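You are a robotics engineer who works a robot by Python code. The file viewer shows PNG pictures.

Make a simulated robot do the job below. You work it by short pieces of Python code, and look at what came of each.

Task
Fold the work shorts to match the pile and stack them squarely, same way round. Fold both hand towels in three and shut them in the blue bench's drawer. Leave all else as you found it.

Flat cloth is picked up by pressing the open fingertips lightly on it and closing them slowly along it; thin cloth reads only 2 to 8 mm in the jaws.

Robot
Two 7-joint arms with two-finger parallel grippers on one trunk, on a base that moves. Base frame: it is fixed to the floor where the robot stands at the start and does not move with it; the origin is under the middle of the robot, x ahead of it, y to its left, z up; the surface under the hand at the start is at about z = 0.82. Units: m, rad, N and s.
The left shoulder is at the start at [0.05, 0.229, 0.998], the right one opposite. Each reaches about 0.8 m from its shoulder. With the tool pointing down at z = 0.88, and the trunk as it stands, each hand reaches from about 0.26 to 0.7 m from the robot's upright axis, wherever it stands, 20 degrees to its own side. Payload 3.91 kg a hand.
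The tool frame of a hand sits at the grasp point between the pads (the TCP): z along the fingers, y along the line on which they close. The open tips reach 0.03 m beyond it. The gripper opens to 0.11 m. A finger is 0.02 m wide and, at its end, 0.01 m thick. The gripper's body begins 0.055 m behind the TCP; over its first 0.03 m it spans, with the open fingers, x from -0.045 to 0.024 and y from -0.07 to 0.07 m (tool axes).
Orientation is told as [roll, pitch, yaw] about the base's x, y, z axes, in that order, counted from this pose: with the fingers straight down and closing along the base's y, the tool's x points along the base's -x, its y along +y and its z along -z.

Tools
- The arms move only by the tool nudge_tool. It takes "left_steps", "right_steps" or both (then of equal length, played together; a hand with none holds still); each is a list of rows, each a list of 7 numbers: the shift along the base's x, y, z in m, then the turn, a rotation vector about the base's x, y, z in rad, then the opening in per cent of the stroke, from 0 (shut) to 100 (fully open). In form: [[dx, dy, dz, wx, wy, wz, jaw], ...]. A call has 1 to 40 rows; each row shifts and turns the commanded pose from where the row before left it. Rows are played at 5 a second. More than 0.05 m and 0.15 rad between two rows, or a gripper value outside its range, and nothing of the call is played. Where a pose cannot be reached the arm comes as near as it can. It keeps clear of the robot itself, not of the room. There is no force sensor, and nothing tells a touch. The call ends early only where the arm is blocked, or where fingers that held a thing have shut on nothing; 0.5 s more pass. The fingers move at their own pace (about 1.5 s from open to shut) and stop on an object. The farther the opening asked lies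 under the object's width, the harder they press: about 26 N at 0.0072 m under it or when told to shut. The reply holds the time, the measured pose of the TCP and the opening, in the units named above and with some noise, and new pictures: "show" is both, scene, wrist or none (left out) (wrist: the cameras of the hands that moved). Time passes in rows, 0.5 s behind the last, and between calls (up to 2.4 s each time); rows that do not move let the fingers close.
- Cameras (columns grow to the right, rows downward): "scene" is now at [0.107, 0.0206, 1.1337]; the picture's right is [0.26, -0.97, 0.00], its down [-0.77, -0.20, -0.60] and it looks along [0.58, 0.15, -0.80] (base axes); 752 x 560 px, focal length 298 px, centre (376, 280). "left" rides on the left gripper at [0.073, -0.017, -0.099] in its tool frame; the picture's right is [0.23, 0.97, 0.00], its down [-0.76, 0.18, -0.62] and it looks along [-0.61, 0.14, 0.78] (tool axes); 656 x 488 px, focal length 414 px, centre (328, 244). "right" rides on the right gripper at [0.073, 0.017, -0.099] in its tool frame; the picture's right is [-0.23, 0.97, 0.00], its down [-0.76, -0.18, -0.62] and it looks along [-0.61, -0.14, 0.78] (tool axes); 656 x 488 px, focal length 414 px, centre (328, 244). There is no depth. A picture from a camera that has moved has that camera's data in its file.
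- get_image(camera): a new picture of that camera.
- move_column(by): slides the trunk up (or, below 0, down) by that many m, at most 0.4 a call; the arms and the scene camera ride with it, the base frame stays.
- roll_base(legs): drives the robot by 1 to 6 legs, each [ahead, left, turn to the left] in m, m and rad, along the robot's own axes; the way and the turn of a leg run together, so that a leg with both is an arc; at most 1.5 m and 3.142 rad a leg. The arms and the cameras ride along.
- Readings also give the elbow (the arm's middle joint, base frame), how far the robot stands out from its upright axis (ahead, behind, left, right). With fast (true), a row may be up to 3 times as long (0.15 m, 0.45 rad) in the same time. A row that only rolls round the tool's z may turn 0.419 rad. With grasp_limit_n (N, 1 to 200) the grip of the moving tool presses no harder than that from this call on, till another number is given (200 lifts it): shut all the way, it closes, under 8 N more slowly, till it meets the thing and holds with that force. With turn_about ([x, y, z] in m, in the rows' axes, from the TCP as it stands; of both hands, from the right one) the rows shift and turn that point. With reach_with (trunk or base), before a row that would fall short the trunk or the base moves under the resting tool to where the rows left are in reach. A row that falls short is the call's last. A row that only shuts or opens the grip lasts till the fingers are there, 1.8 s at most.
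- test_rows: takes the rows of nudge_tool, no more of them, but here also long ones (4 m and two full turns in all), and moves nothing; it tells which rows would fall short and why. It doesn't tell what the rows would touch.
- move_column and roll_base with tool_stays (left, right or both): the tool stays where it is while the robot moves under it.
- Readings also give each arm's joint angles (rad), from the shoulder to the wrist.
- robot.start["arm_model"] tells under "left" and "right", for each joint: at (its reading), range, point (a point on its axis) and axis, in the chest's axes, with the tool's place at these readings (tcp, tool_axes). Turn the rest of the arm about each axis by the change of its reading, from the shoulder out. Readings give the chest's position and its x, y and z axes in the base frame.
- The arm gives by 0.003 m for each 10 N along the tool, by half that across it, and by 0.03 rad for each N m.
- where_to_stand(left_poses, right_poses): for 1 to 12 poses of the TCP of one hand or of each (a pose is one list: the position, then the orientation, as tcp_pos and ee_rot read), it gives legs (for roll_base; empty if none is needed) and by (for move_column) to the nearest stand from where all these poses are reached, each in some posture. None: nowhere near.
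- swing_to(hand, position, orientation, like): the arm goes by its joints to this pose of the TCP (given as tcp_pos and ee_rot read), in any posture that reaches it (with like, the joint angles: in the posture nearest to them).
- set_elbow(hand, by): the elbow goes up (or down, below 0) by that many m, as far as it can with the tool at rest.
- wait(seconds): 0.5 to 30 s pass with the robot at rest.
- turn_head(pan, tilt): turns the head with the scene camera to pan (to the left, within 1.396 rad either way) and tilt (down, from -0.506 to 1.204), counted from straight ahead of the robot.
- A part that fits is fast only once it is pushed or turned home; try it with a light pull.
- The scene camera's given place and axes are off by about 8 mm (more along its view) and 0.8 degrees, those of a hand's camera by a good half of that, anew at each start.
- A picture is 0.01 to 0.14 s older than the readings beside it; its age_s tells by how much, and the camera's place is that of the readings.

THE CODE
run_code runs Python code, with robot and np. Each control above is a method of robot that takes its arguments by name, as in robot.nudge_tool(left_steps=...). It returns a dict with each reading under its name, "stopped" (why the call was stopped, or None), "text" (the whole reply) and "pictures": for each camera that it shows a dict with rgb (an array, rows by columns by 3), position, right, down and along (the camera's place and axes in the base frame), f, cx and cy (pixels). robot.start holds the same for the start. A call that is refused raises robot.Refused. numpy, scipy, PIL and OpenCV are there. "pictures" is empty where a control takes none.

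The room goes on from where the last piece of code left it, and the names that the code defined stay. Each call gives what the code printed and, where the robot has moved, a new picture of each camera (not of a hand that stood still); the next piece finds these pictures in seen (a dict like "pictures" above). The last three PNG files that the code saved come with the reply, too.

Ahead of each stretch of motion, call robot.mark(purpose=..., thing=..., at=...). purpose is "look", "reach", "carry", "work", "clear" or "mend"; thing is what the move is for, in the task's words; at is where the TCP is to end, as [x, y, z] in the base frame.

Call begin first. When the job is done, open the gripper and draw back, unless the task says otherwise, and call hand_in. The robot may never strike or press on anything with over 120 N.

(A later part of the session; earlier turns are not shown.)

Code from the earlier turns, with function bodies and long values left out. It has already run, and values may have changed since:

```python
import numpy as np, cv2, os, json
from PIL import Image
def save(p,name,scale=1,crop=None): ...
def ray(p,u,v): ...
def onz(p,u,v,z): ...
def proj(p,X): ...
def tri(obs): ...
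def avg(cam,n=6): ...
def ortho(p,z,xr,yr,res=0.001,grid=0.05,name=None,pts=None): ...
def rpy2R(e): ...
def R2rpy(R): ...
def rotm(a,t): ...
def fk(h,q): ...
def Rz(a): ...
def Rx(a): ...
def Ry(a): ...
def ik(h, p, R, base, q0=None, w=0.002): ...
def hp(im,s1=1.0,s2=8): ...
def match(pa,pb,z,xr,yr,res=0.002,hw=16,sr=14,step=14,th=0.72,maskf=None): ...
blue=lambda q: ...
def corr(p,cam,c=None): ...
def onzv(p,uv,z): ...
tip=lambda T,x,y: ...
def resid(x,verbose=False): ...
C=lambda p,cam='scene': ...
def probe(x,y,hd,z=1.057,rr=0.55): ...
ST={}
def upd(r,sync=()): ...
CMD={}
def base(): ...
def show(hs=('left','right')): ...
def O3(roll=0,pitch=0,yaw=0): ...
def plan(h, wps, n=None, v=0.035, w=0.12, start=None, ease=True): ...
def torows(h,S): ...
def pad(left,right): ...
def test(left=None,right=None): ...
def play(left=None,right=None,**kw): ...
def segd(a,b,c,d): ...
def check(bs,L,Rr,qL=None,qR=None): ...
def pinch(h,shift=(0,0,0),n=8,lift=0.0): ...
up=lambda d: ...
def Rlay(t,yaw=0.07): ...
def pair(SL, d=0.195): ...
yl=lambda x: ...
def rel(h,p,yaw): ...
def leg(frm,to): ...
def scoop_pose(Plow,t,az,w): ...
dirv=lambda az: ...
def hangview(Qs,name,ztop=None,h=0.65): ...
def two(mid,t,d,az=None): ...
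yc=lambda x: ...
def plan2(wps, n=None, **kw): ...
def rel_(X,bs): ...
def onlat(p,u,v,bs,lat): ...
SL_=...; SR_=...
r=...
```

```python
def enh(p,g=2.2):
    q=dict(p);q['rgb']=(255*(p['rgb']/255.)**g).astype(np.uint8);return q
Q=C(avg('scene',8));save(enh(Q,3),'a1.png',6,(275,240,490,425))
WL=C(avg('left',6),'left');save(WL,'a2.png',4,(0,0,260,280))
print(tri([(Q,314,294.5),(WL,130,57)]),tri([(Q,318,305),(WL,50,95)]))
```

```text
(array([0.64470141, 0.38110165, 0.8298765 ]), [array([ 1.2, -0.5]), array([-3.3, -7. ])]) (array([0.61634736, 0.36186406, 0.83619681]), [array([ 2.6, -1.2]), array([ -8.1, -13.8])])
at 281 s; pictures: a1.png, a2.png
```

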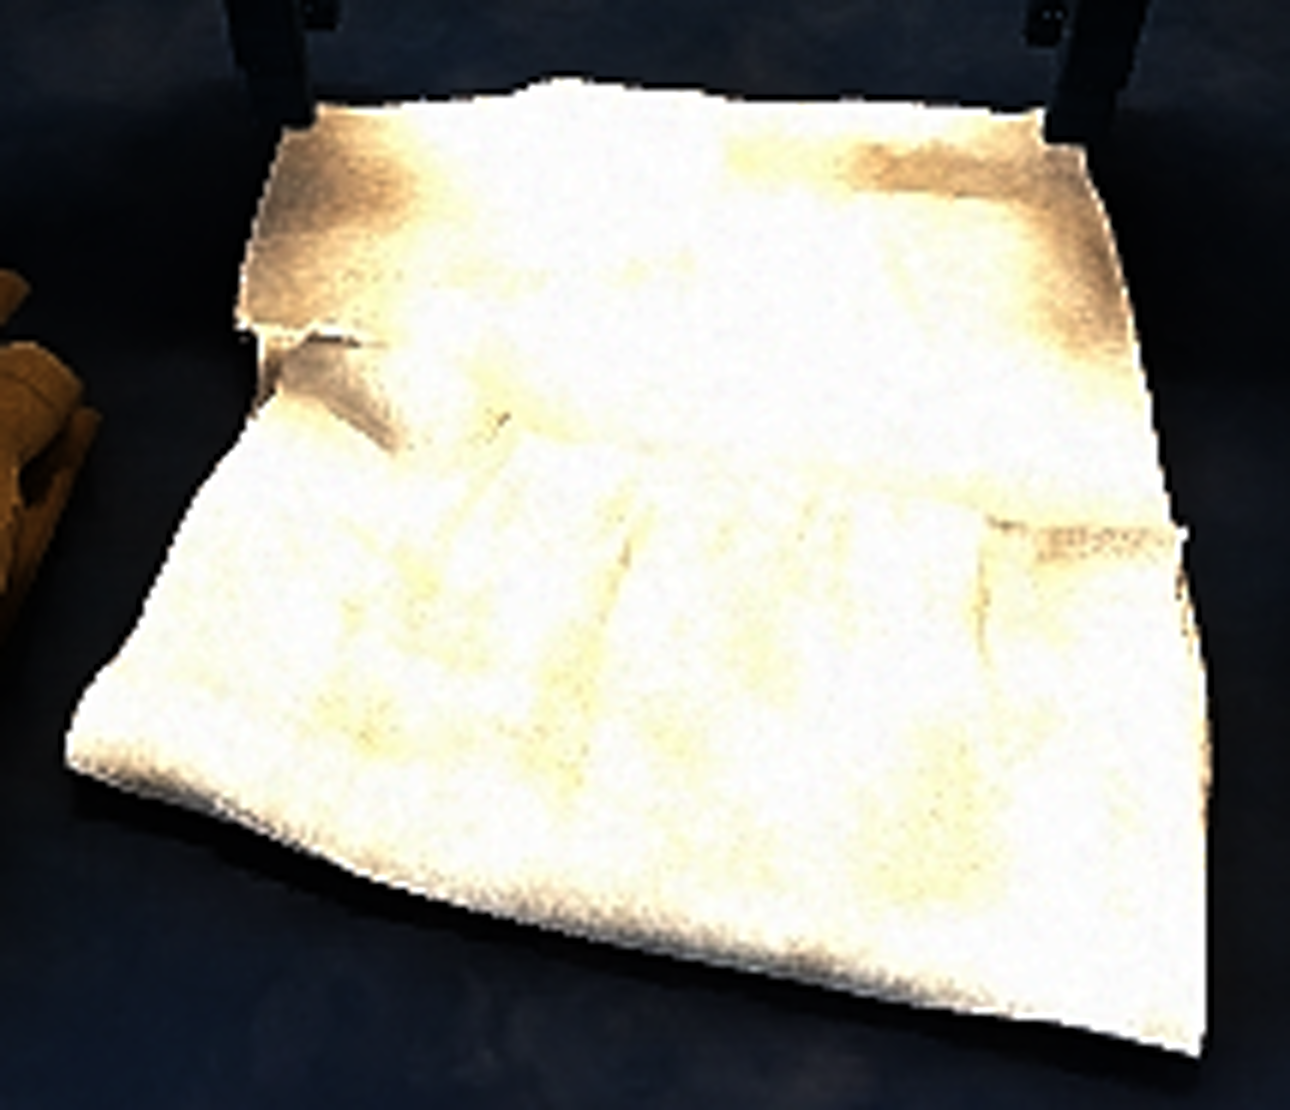

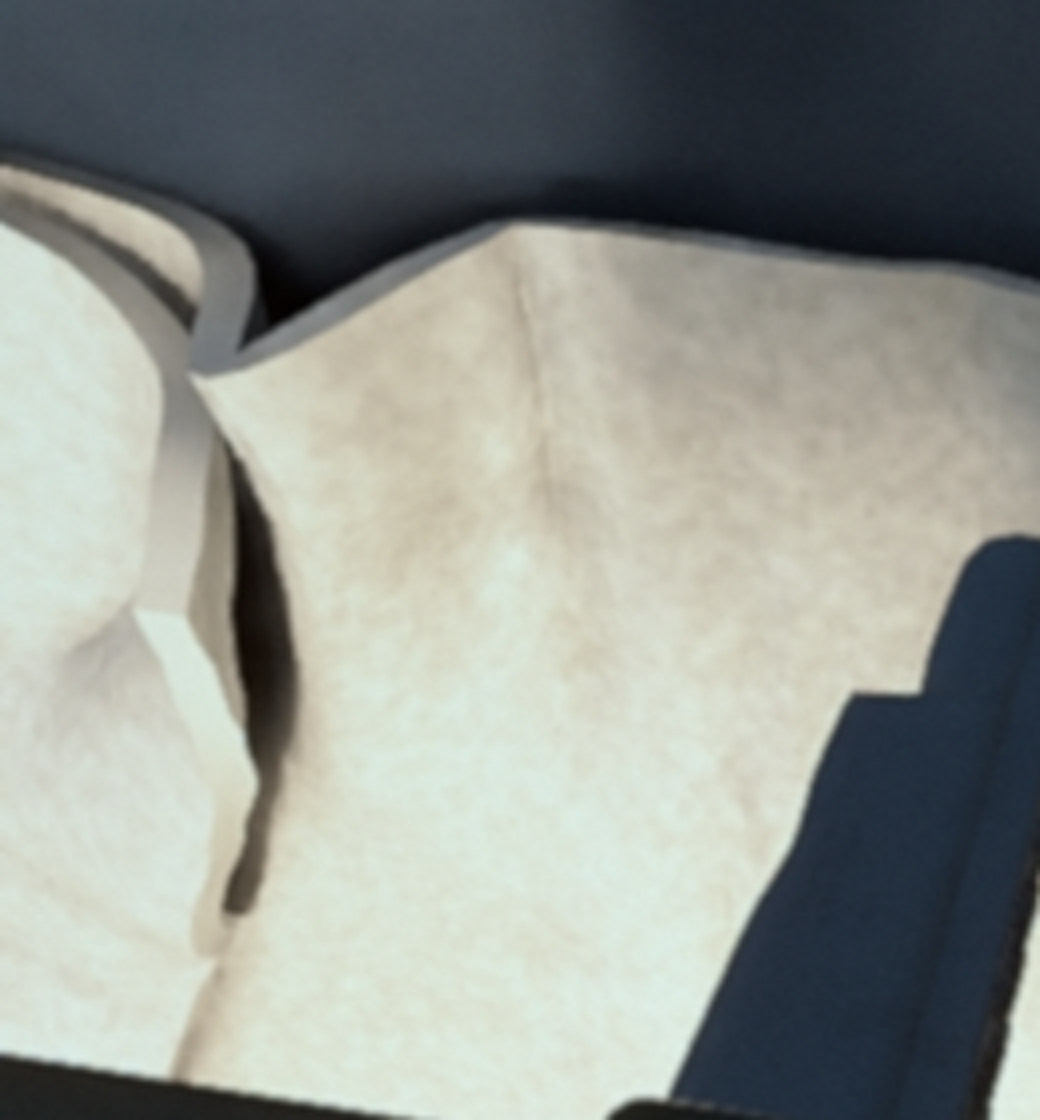

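```python
robot.mark(purpose="mend",thing="white hand towel (skewed first fold)",at=[0.495,0.35,0.856])
Rv=Rlay(0,0.065)
SL_=plan('left',[([0.62,0.368,0.905],Rv,37),([0.545,0.361,0.882],Rv,37),([0.538,0.36,0.8555],Rv,37)],n=11)
SL_+=[SL_[-1]]+plan('left',[([0.492,0.351,0.8555],Rv,37)],n=6,start=SL_[-1])
SL_+=plan('left',[([0.494,0.351,0.885],Rv,37),([0.56,0.36,0.92],Rv,37)],n=6,start=SL_[-1])
r=test(SL_)
if 'every row' in r['text']:
    r=play(SL_);show(['left'])
    Q=C(avg('scene',4));ortho(enh(Q),0.828,(0.36,0.86),(0.0,0.48),res=0.0006,grid=0.02,name='a1.png')
```

```text
TEST 24 every row is in reach
left [0.5594 0.36   0.9186] rot [0.0, 0.002, -1.503] w 0.0411 err mm [-0.6  0.  -1.4] rerr [0.002 0.    0.003] elb [0.423, 0.6271, 1.095] q [1.417, 0.665, -1.461, 1.897, 1.461, -1.625, -0.339]
base [0.144 0.205 0.054 1.132] out [0.66, 0.3, 0.47, 0.36] t 287.0 stopped None
at 287 s; pictures: scene, left, a1.png
```

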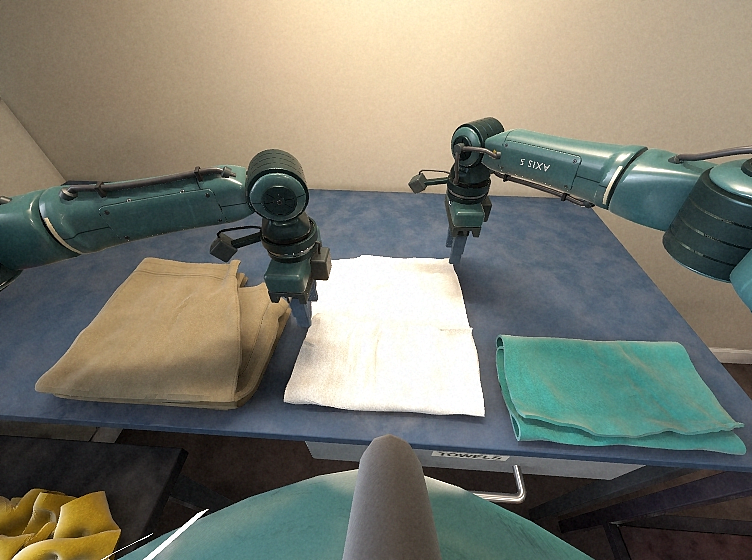

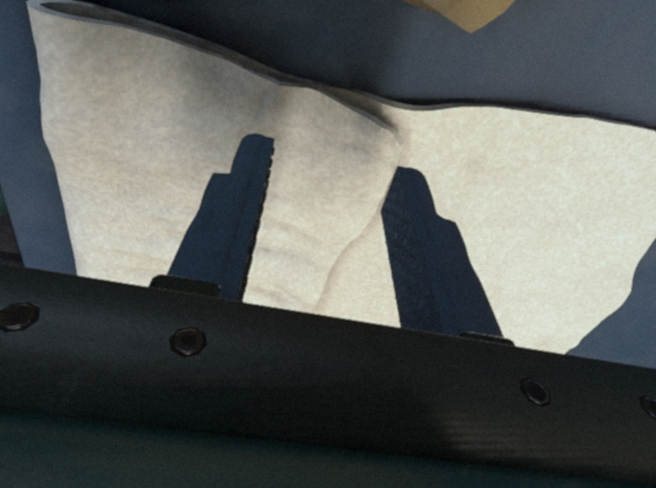

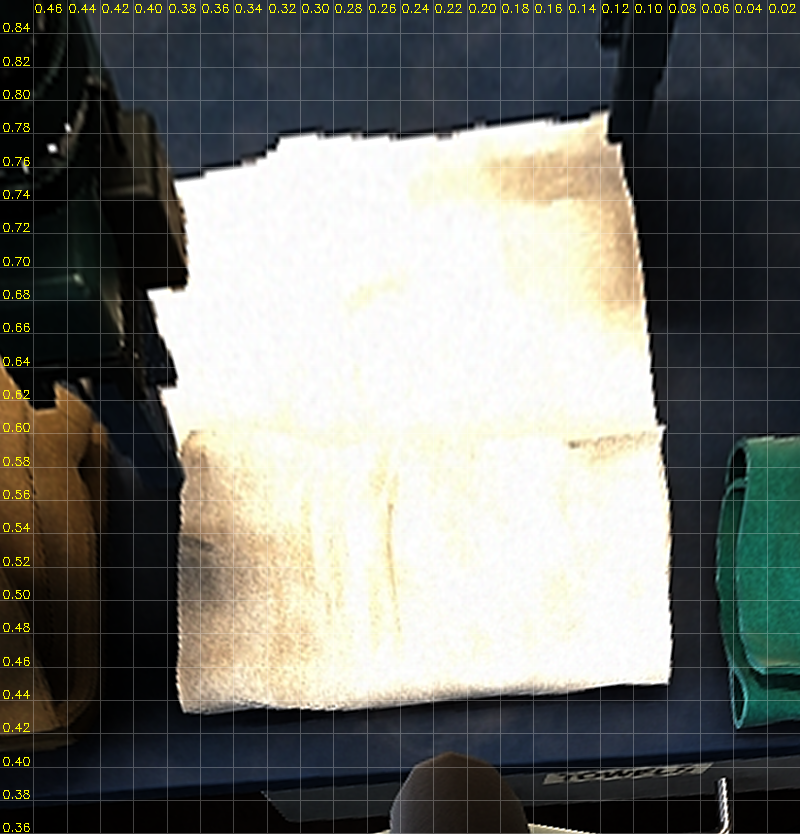

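```python
robot.mark(purpose="reach",thing="white hand towel (far corners)",at=[0.735,0.375,0.853])
RL=Rlay(-0.02,0.15);RR=Rlay(-0.02,0.09)
SL_=plan('left',[([0.68,0.372,0.91],RL,37),([0.732,0.377,0.883],RL,37)],n=8)
SR_=plan('right',[([0.766,0.127,0.883],RR,37)],n=8)
r=play(SL_,SR_);show()
W=C(avg('right',2),'right');WL=C(avg('left',2),'left')
a=ortho(WL,0.824,(0.68,0.83),(0.28,0.44),res=0.0003,grid=0.01);b=ortho(W,0.824,(0.68,0.83),(0.05,0.21),res=0.0003,grid=0.01)
Image.fromarray(np.hstack([a,b])).save('a2.png')
```

```text
left [0.7312 0.3775 0.882 ] rot [-0.023, -0.002, -1.419] w 0.0411 err mm [-0.8  0.5 -1. ] rerr [-0.002  0.003  0.002] elb [0.4741, 0.5259, 1.0881] q [1.415, 0.297, -1.47, 0.939, 1.435, -1.545, -0.84]
right [0.7665 0.1272 0.8821] rot [-0.021, 0.0, -1.482] w 0.0411 err mm [ 0.5  0.2 -0.9] rerr [-0.     0.001 -0.001] elb [0.517, -0.0289, 1.112] q [1.513, 0.152, -1.709, 0.714, -1.485, 1.45, -1.04]
base [0.144 0.205 0.054 1.133] out [0.68, 0.3, 0.37, 0.32] t 289.1 stopped None
at 289 s; pictures: scene, right, left, a2.png
```

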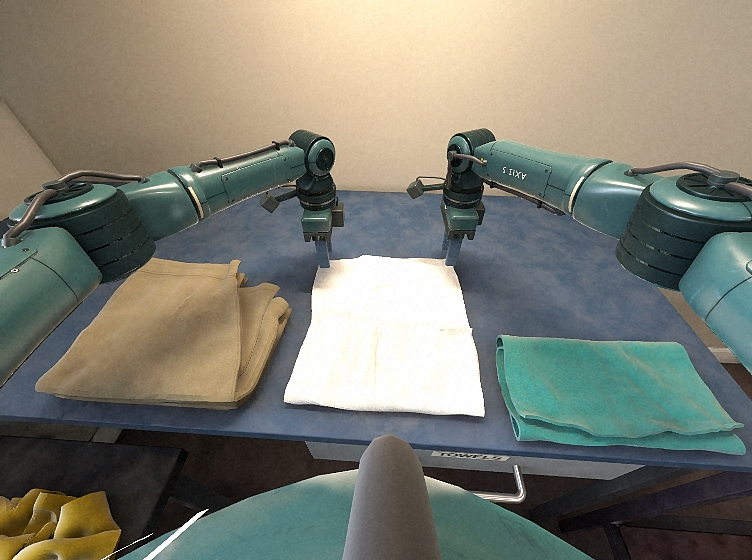

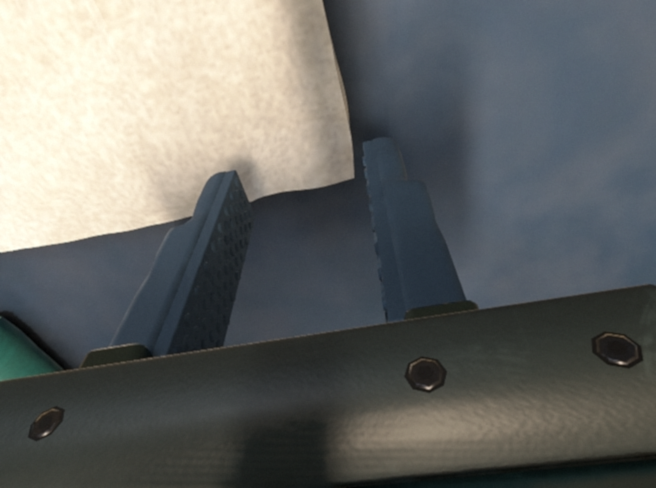

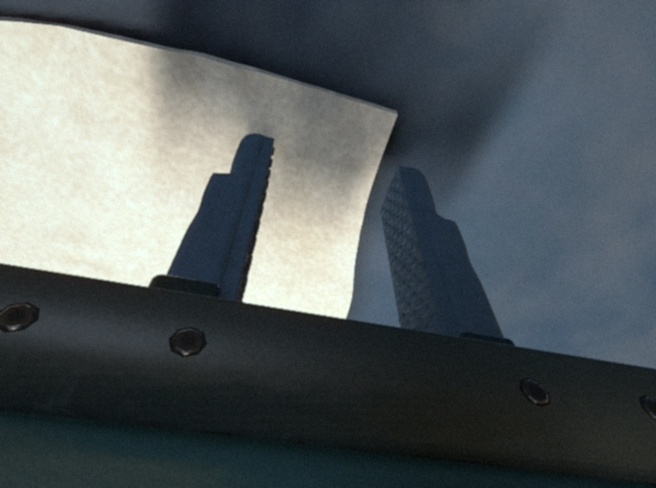

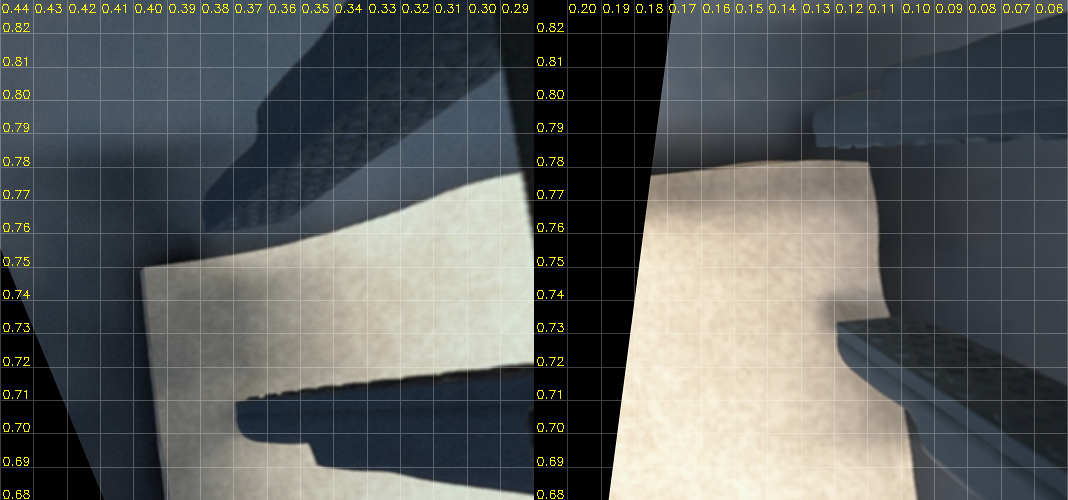

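```python
print(ST.keys())
print(CMD)
ps=C(avg('scene',3),'scene'); pl=C(avg('left',3),'left'); pr=C(avg('right',3),'right')
save(ps,'s.png',2); save(pl,'l.png',1.5); save(pr,'r.png',1.5)
```

```text
dict_keys(['stopped', 't', 'left_tcp_pos', 'left_ee_rot', 'left_width', 'left_joint angles', 'left_elbow', 'right_tcp_pos', 'right_ee_rot', 'right_width', 'right_joint angles', 'right_elbow', 'trunk travel left (down, up)', 'robot x, y, heading', 'stands out', 'chest position', 'chest axes', 'head pan, tilt', 'stopped in leg 1', "left joints allow a turn about the tool's z of", "right joints allow a turn about the tool's z of", 'stopped in row 7 (left hand)', 'stopped in leg 2'])
{'left': [array([0.732, 0.377, 0.883]), array([[-1.49438132e-01,  9.88573330e-01, -1.97741032e-02],
       [ 9.88771078e-01,  1.49408246e-01, -2.98856340e-03],
       [ 5.20417043e-18, -1.99986667e-02, -9.99800007e-01]]), 37.0], 'right': [array([0.766, 0.127, 0.883]), array([[-8.98785492e-02,  9.95753549e-01, -1.99177267e-02],
       [ 9.95952733e-01,  8.98605741e-02, -1.79745115e-03],
       [ 1.21430643e-17, -1.99986667e-02, -9.99800007e-01]]), 37.0]}
at 289 s; pictures: s.png, l.png, r.png
```

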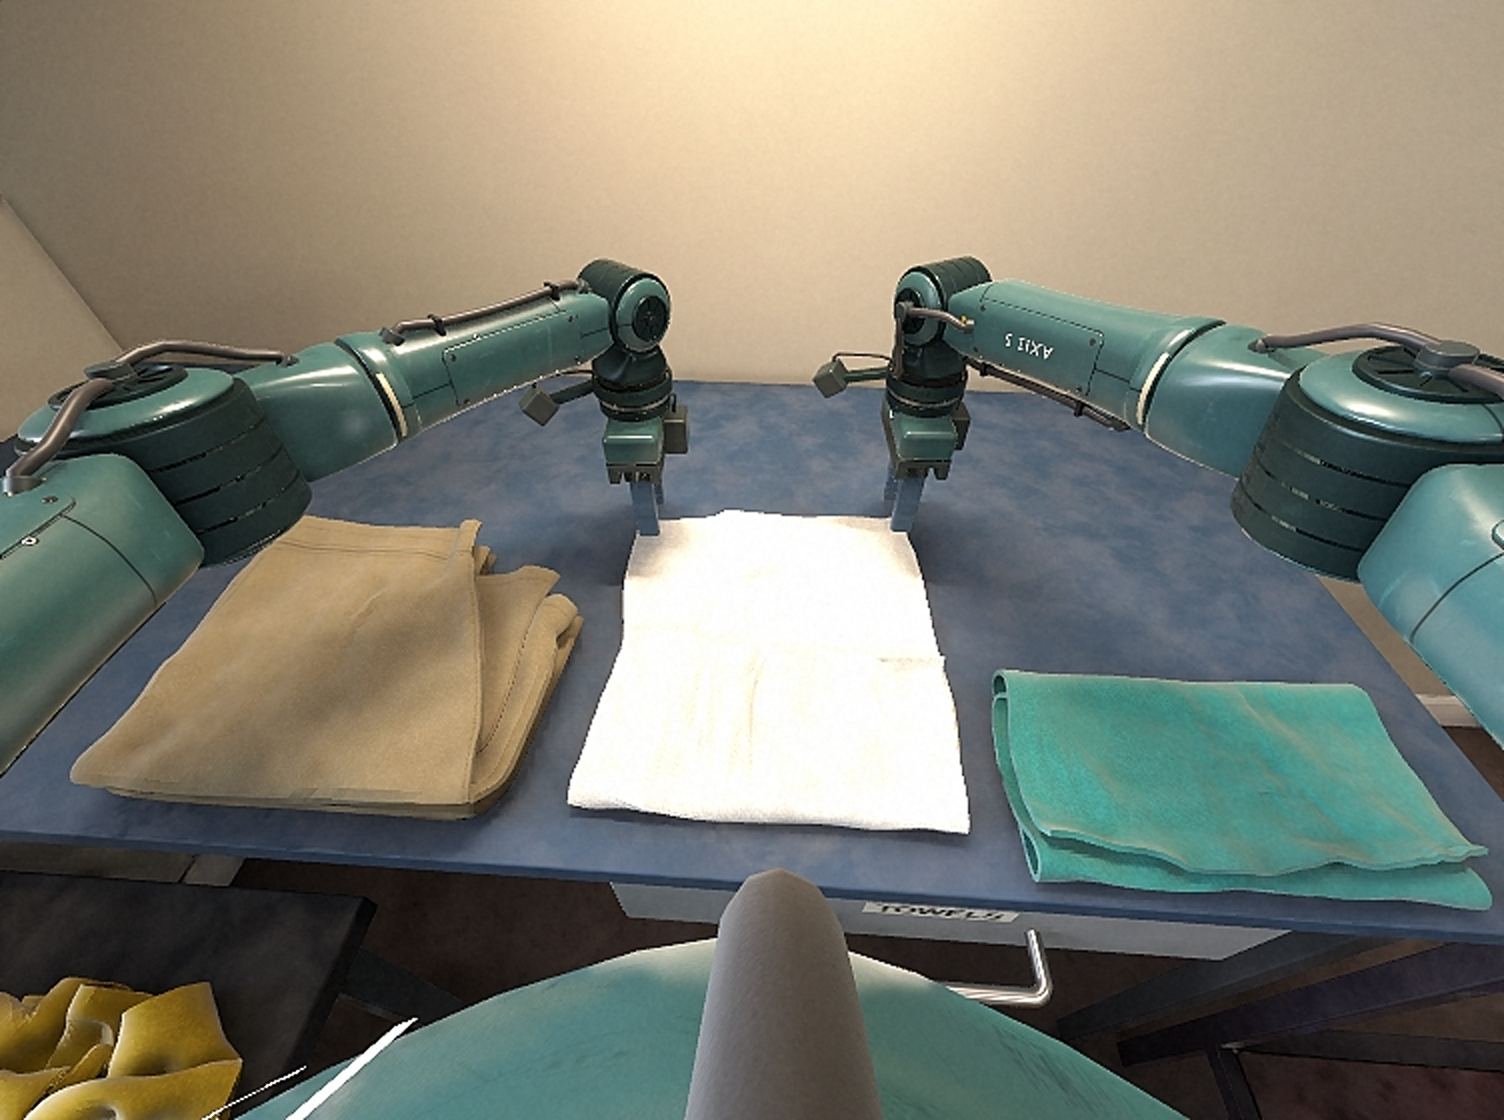

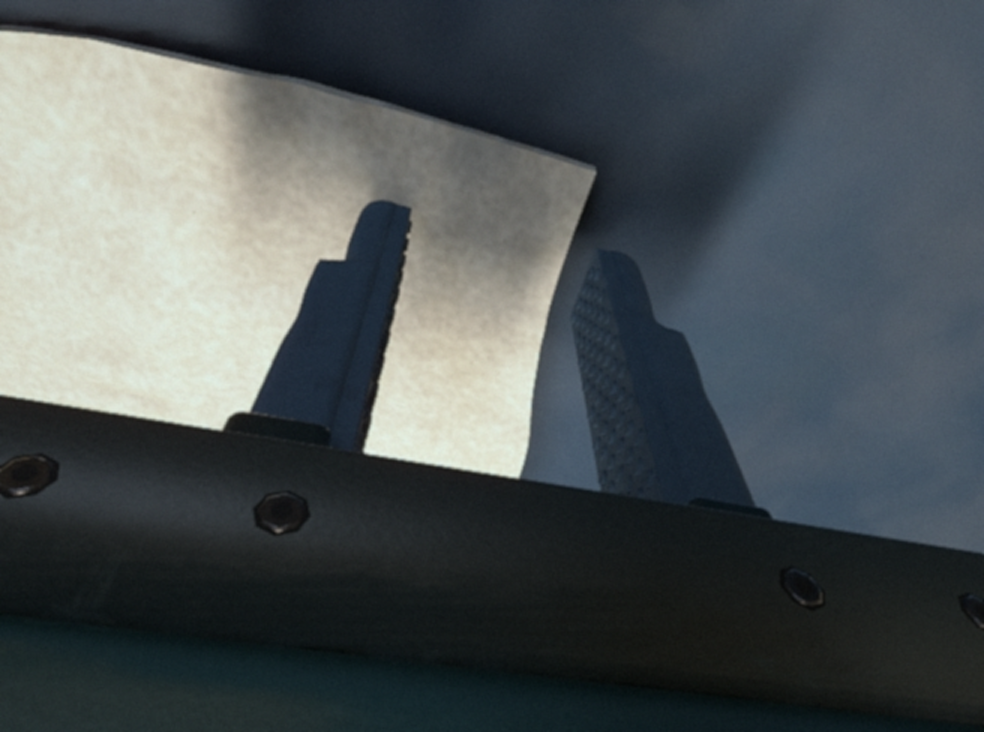

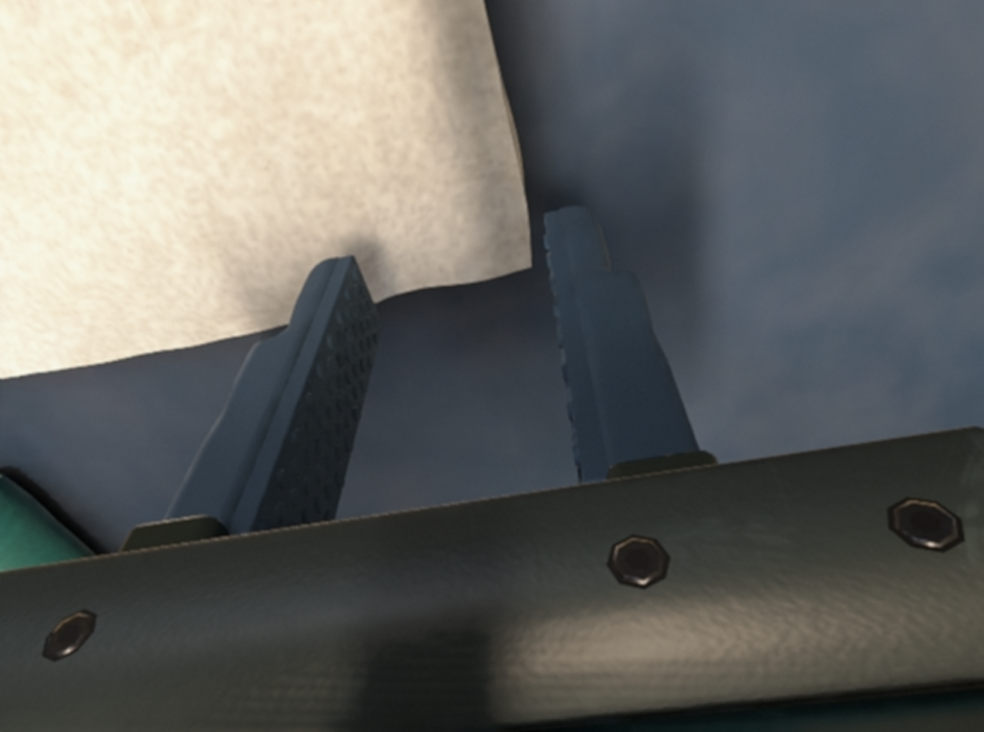

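```python
robot.mark(purpose='reach',thing='white hand towel, far hem corners',at=[0.735,0.376,0.852])
L=plan('left',[((0.735,0.376,0.8522),Rlay(-0.02,0.15),37)],n=4)
R=plan('right',[((0.765,0.130,0.8515),Rlay(-0.02,0.09),37)],n=4)
r=play(L,R)
show(('left','right'))
pl=C(avg('left',3),'left'); pr=C(avg('right',3),'right')
save(pl,'l.png',1.5); save(pr,'r.png',1.5)
```

```text
left [0.7346 0.3758 0.8542] rot [-0.025, -0.004, -1.419] w 0.0403 err mm [-0.4 -0.2  2. ] rerr [-0.005  0.004  0.002] elb [0.475, 0.5159, 1.0741] q [1.37, 0.265, -1.473, 0.874, 1.412, -1.497, -0.871]
right [0.7657 0.1298 0.8526] rot [-0.021, 0.002, -1.482] w 0.0408 err mm [ 0.7 -0.2  1.1] rerr [ 0.002  0.001 -0.001] elb [0.5159, -0.0211, 1.0961] q [1.461, 0.122, -1.717, 0.663, -1.499, 1.405, -1.059]
base [0.143 0.205 0.054 1.133] out [0.68, 0.3, 0.36, 0.32] t 290.9 stopped None
at 291 s; pictures: scene, right, left, l.png, r.png
```

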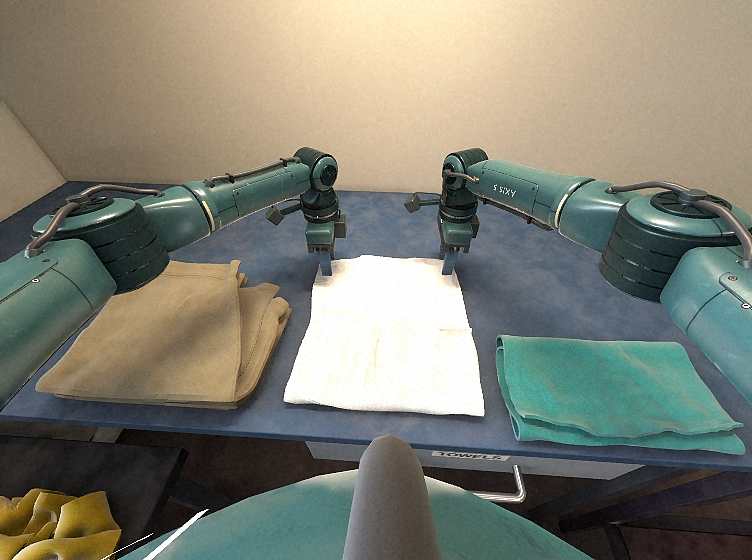

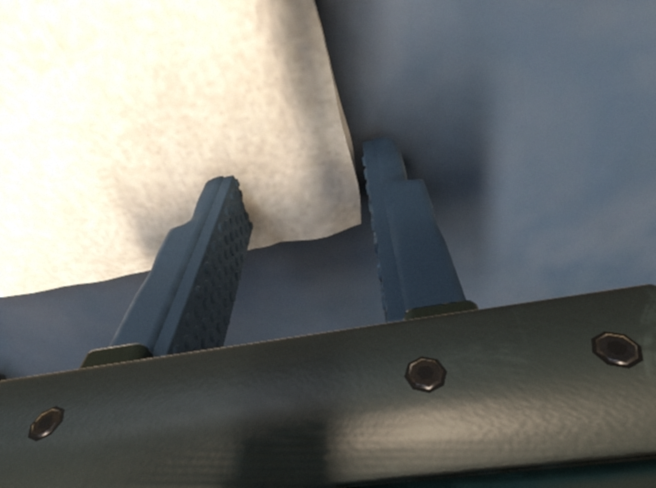

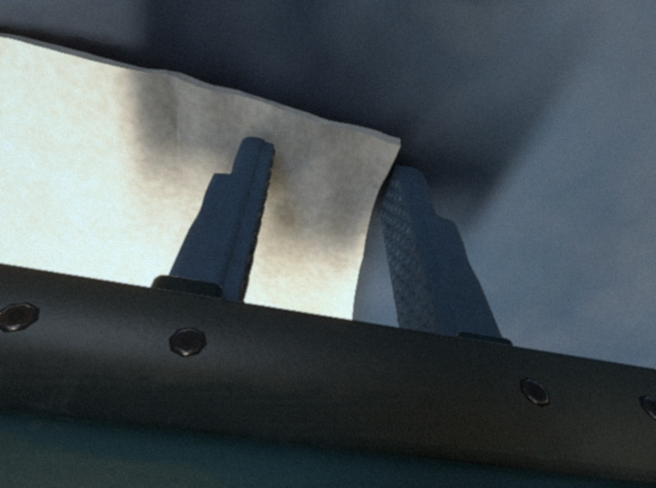

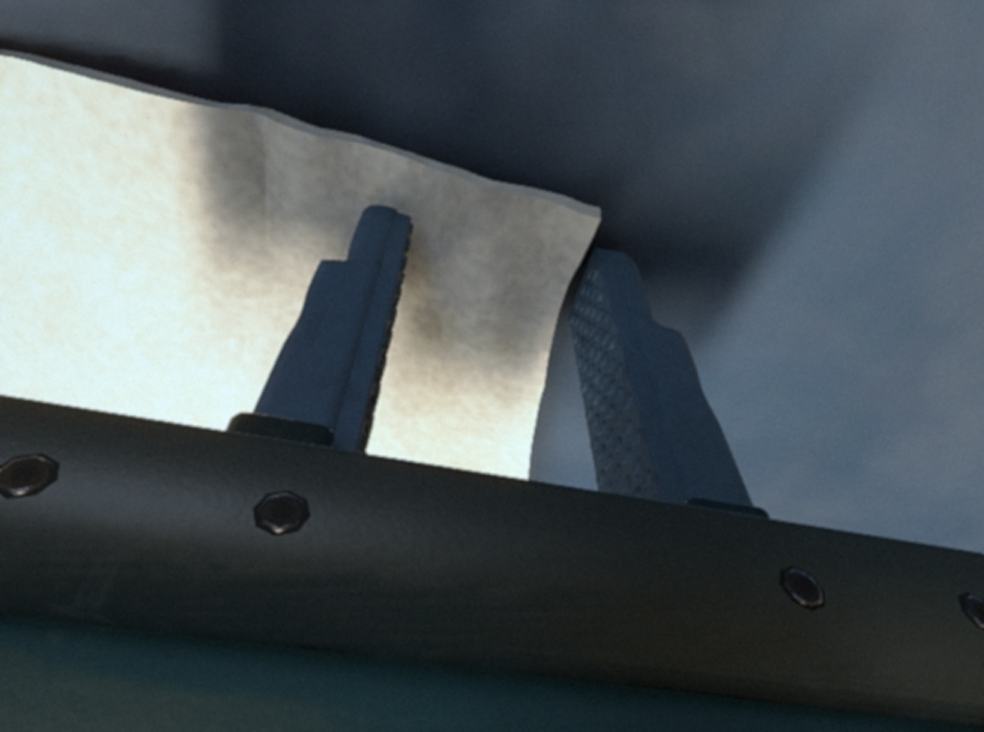

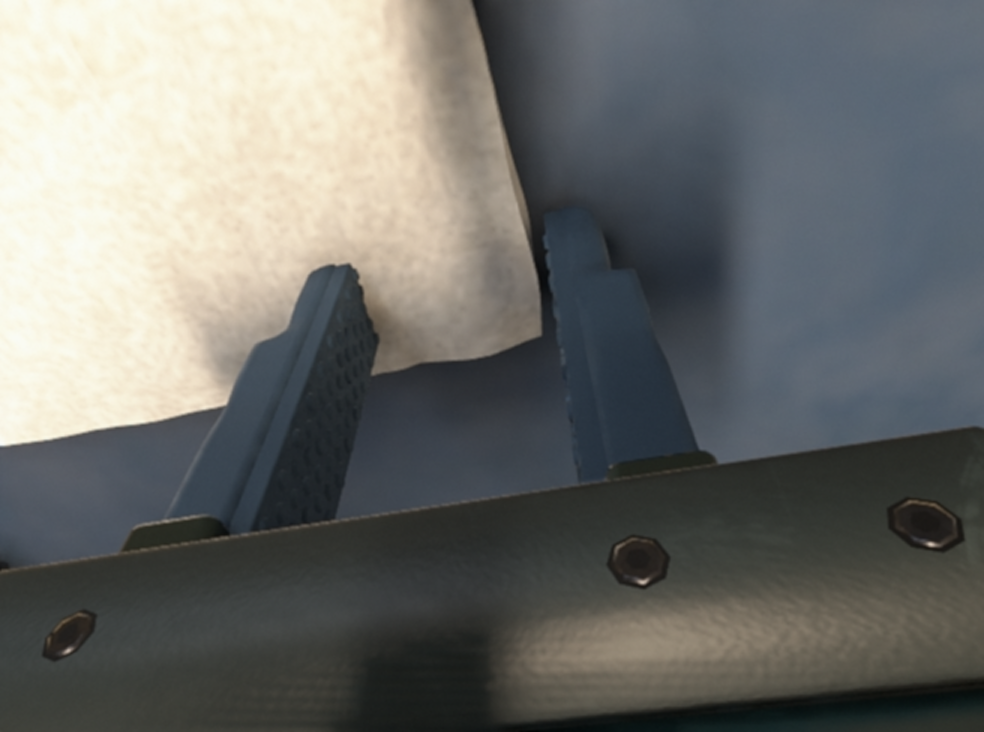

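```python
robot.mark(purpose='reach',thing='white hand towel, pinch far hem corners',at=[0.718,0.373,0.853])
r=play(pinch('left',-0.017*dirv(0.15),n=6,lift=0.0005),pinch('right',-0.017*dirv(0.09),n=6))
show(('left','right'))
```

```text
left [0.7182 0.3732 0.8547] rot [-0.012, -0.004, -1.424] w 0.0055 err mm [ 0.  -0.3  2. ] rerr [-0.003 -0.009 -0.003] elb [0.4681, 0.535, 1.0721] q [1.36, 0.33, -1.473, 1.025, 1.396, -1.499, -0.792]
right [0.7483 0.1283 0.8531] rot [-0.021, 0.002, -1.48] w 0.0049 err mm [ 0.2 -0.2  1.6] rerr [0.002 0.001 0.001] elb [0.5152, -0.047, 1.0999] q [1.473, 0.206, -1.726, 0.846, -1.511, 1.393, -0.963]
base [0.143 0.205 0.054 1.133] out [0.66, 0.3, 0.38, 0.34] t 292.6 stopped None
at 293 s; pictures: scene, right, left
```

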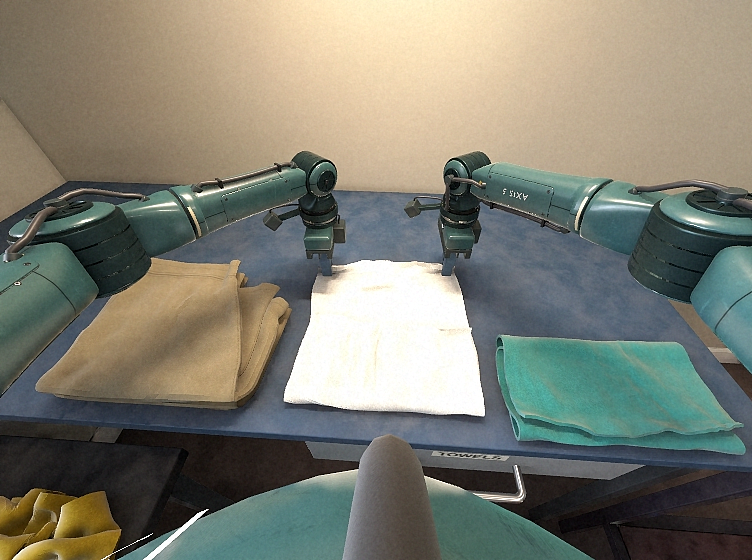

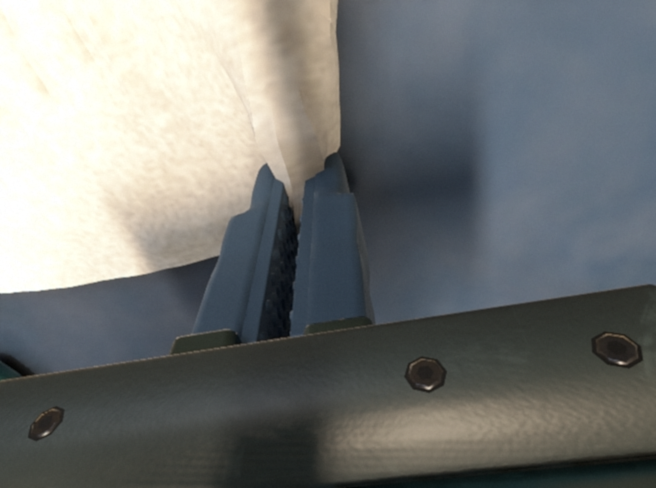

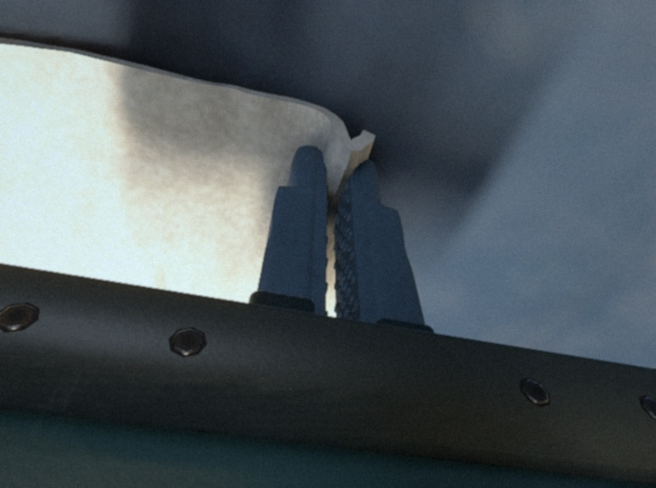

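```python
Y0=0.242
robot.mark(purpose='work',thing='white hand towel, fold the far third over',at=[0.46,0.236,0.879])
L,R=plan2([(0.708,0.90,0,0.248,0),(0.655,0.95,0.1,0.25,0)],n=8)
r=play(L,R)
show(('left','right'))
if not r['stopped']:
    r=robot.roll_base(legs=[[-0.10,0,0]]); upd(r,('left','right'))
    show(('left','right'))
```

```text
left [0.6459 0.3732 0.9495] rot [0.1, 0.004, -1.504] w 0.0052 err mm [-1.  -0.4 -0.5] rerr [0.004 0.    0.002] elb [0.44, 0.6059, 1.1169] q [1.513, 0.581, -1.464, 1.609, 1.438, -1.599, -0.545]
right [0.6637 0.1237 0.9501] rot [0.094, 0.002, -1.505] w 0.0047 err mm [ 0.6 -0.4  0.1] rerr [0.002 0.006 0.001] elb [0.4939, -0.137, 1.158] q [1.679, 0.506, -1.695, 1.562, -1.555, 1.452, -0.524]
base [0.144 0.205 0.054 1.13 ] out [0.57, 0.3, 0.45, 0.43] t 294.7 stopped None
left [0.5479 0.3666 0.9496] rot [0.1, 0.004, -1.506] w 0.0052 err mm [0. 0. 0.] rerr [0. 0. 0.] elb [0.3429, 0.5991, 1.116] q [1.511, 0.581, -1.463, 1.607, 1.438, -1.6, -0.546]
right [0.5648 0.1169 0.9503] rot [0.101, 0.002, -1.506] w 0.0047 err mm [0. 0. 0.] rerr [0. 0. 0.] elb [0.395, -0.1439, 1.1576] q [1.679, 0.508, -1.695, 1.569, -1.562, 1.449, -0.518]
base [0.045 0.199 0.059 1.131] out [0.57, 0.3, 0.45, 0.43] t 296.1 stopped None
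at 296 s; pictures: scene, right, left
```

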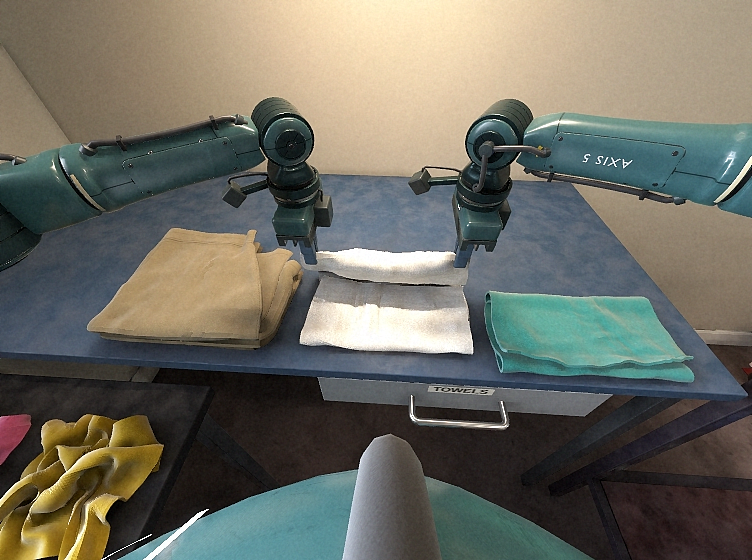

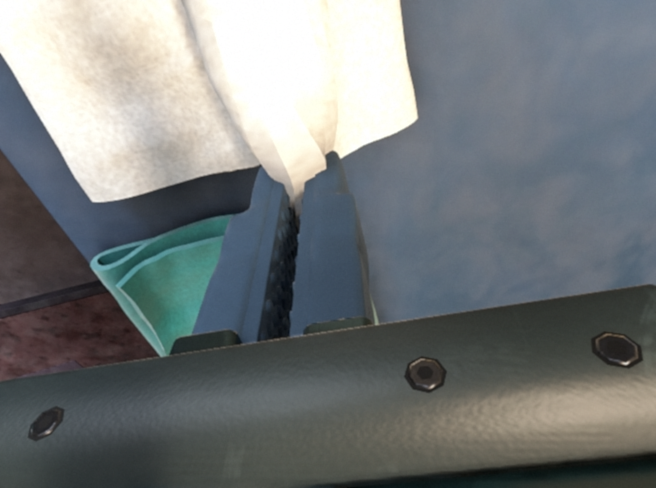

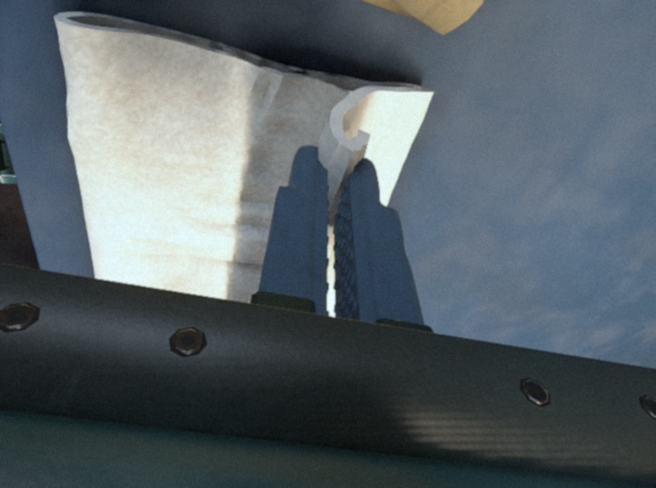

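```python
L,R=plan2([(0.505,0.93,0.35,0.251,0),(0.464,0.879,0.55,0.252,0)],n=9)
for i,s in enumerate(R): s[0]=s[0]+np.array([-0.006*(i+1)/9,0,0])
test(L,R)
r=play(L,R)
show(('left','right'))
ps=C(avg('scene',3),'scene'); save(ps,'s.png',4,crop=(230,220,530,400))
```

```text
TEST 9 every row is in reach
left [0.4569 0.3626 0.8797] rot [0.546, 0.004, -1.51] w 0.0049 err mm [1.1 0.5 0.7] rerr [ 0.004  0.004 -0.004] elb [0.2951, 0.6482, 1.071] q [1.318, 0.785, -1.635, 2.248, 0.731, -1.463, -0.038]
right [0.4667 0.1104 0.8789] rot [0.544, 0.002, -1.509] w 0.0047 err mm [ 0.5 -0.3 -0.1] rerr [ 0.002  0.006 -0.003] elb [0.3741, -0.1861, 1.1199] q [1.557, 0.658, -1.892, 2.229, -2.344, 1.368, 0.155]
base [0.045 0.199 0.059 1.131] out [0.45, 0.3, 0.5, 0.47] t 298.9 stopped None
at 299 s; pictures: scene, right, left, s.png
```

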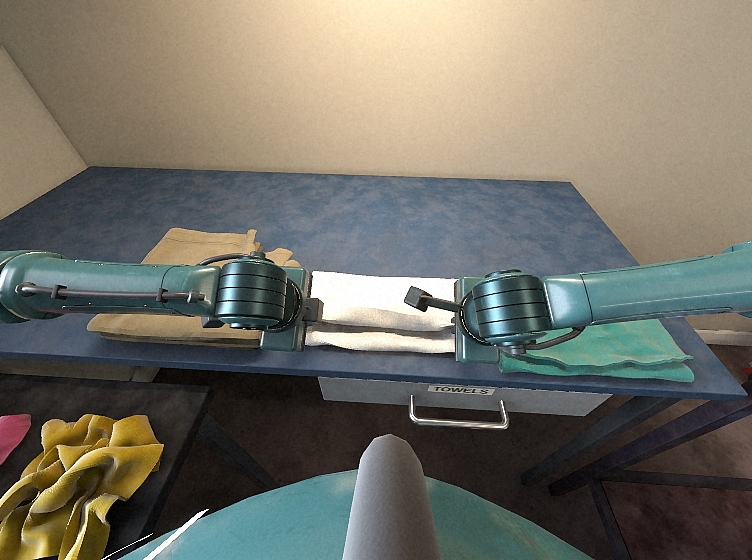

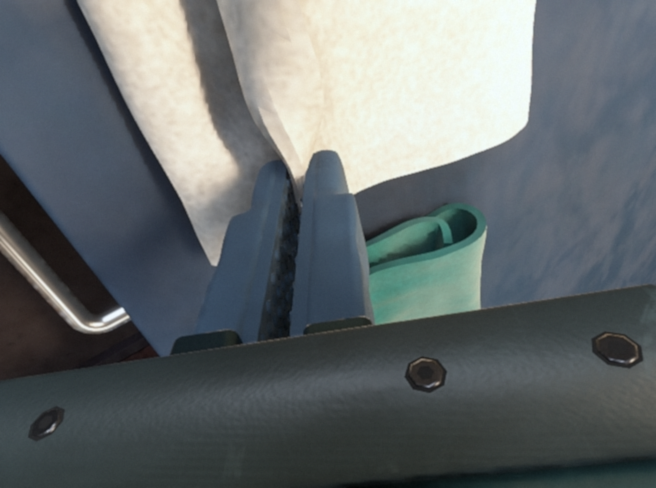

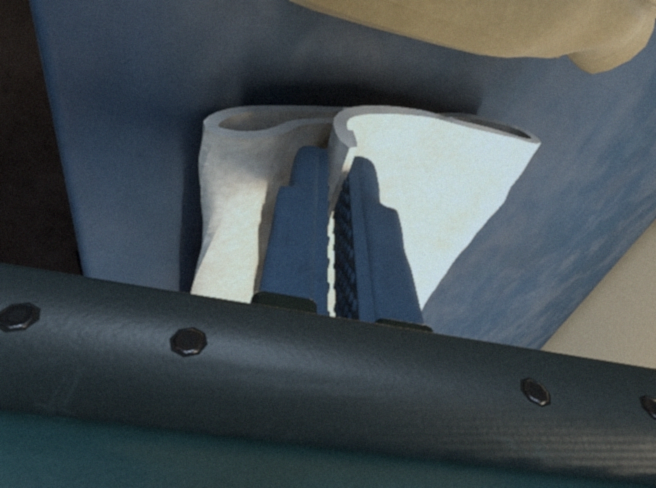

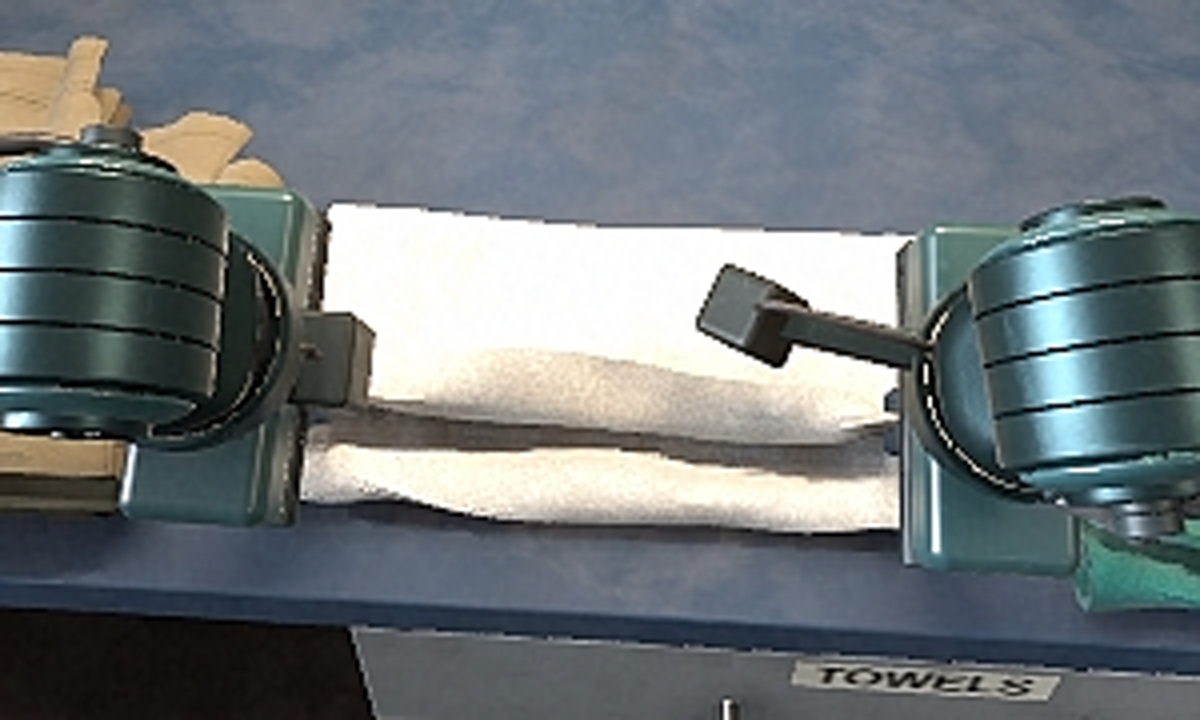

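```python
pl=C(avg('left',3),'left'); pr=C(avg('right',3),'right')
for nm,p,u,v,z in [('L near',pl,203,125,0.833),('L far',pl,540,143,0.835),('R near',pr,215,265,0.833),('R far',pr,527,125,0.835),('L curl',pl,335,125,0.86)]:
    print(nm,onz(p,u,v,z).round(3))
for u,v in [(313,271),(380,277),(455,279),(306,345),(380,351),(454,352)]:
    print(u,v,onz(ps,u,v,0.835).round(3))
save(enh(pl,1.0) if False else pl,'l.png',3,crop=(170,60,570,260))
```

```text
L near [0.435 0.37  0.833]
L far [0.635 0.368 0.835]
R near [0.446 0.082 0.833]
R far [0.618 0.08  0.835]
L curl [0.463 0.384 0.86 ]
313 271 [0.603 0.394 0.835]
380 277 [0.603 0.252 0.835]
455 279 [0.618 0.1   0.835]
306 345 [0.427 0.356 0.835]
380 351 [0.431 0.232 0.835]
454 352 [0.445 0.111 0.835]
at 300 s; pictures: l.png
```

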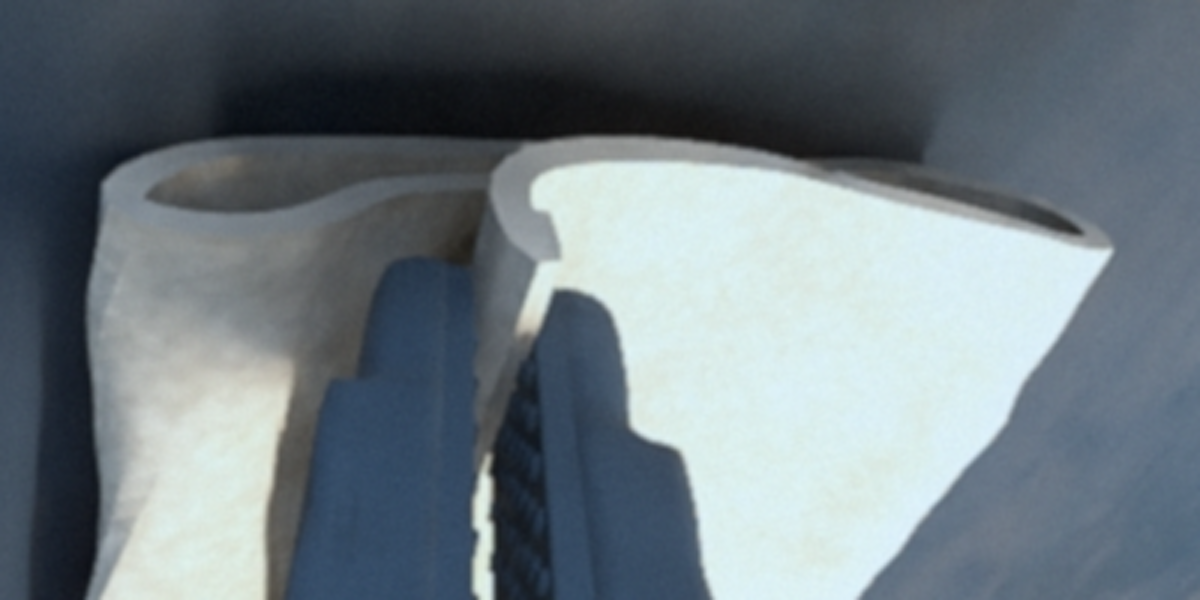

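```python
robot.mark(purpose='clear',thing='white hand towel',at=[0.41,0.233,0.99])
L,R=plan2([(0.457,0.880,0.47,.252,18),(0.447,0.879,0.18,.252,28),(0.403,0.879,0,.252,32),(0.39,0.912,0,.26,35),(0.41,0.99,0,.33,37)],n=17,ease=False)
for i,s in enumerate(R): s[0]=s[0]+np.array([-0.006*max(0,1-i/12),0,0])
test(L,R)
r=play(L,R)
show(('left','right'))
ps=C(avg('scene',3),'scene'); save(ps,'s.png',4,crop=(230,220,530,400))
```

```text
TEST 17 every row is in reach
left [0.3996 0.3978 0.9908] rot [0.0, -0.004, -1.506] w 0.04 err mm [0.3 0.2 0.8] rerr [-0.004 -0.    -0.   ] elb [0.2801, 0.6702, 1.1311] q [1.559, 0.885, -1.375, 2.157, 1.67, -1.726, -0.283]
right [0.4208 0.0685 0.9894] rot [0.003, 0.002, -1.504] w 0.039 err mm [ 0.1  0.3 -0.6] rerr [ 0.002 -0.003  0.002] elb [0.344, -0.223, 1.1781] q [1.789, 0.805, -1.642, 2.133, -1.4, 1.56, -0.257]
base [0.045 0.199 0.059 1.13 ] out [0.43, 0.3, 0.52, 0.5] t 304.6 stopped None
at 305 s; pictures: scene, right, left, s.png
```

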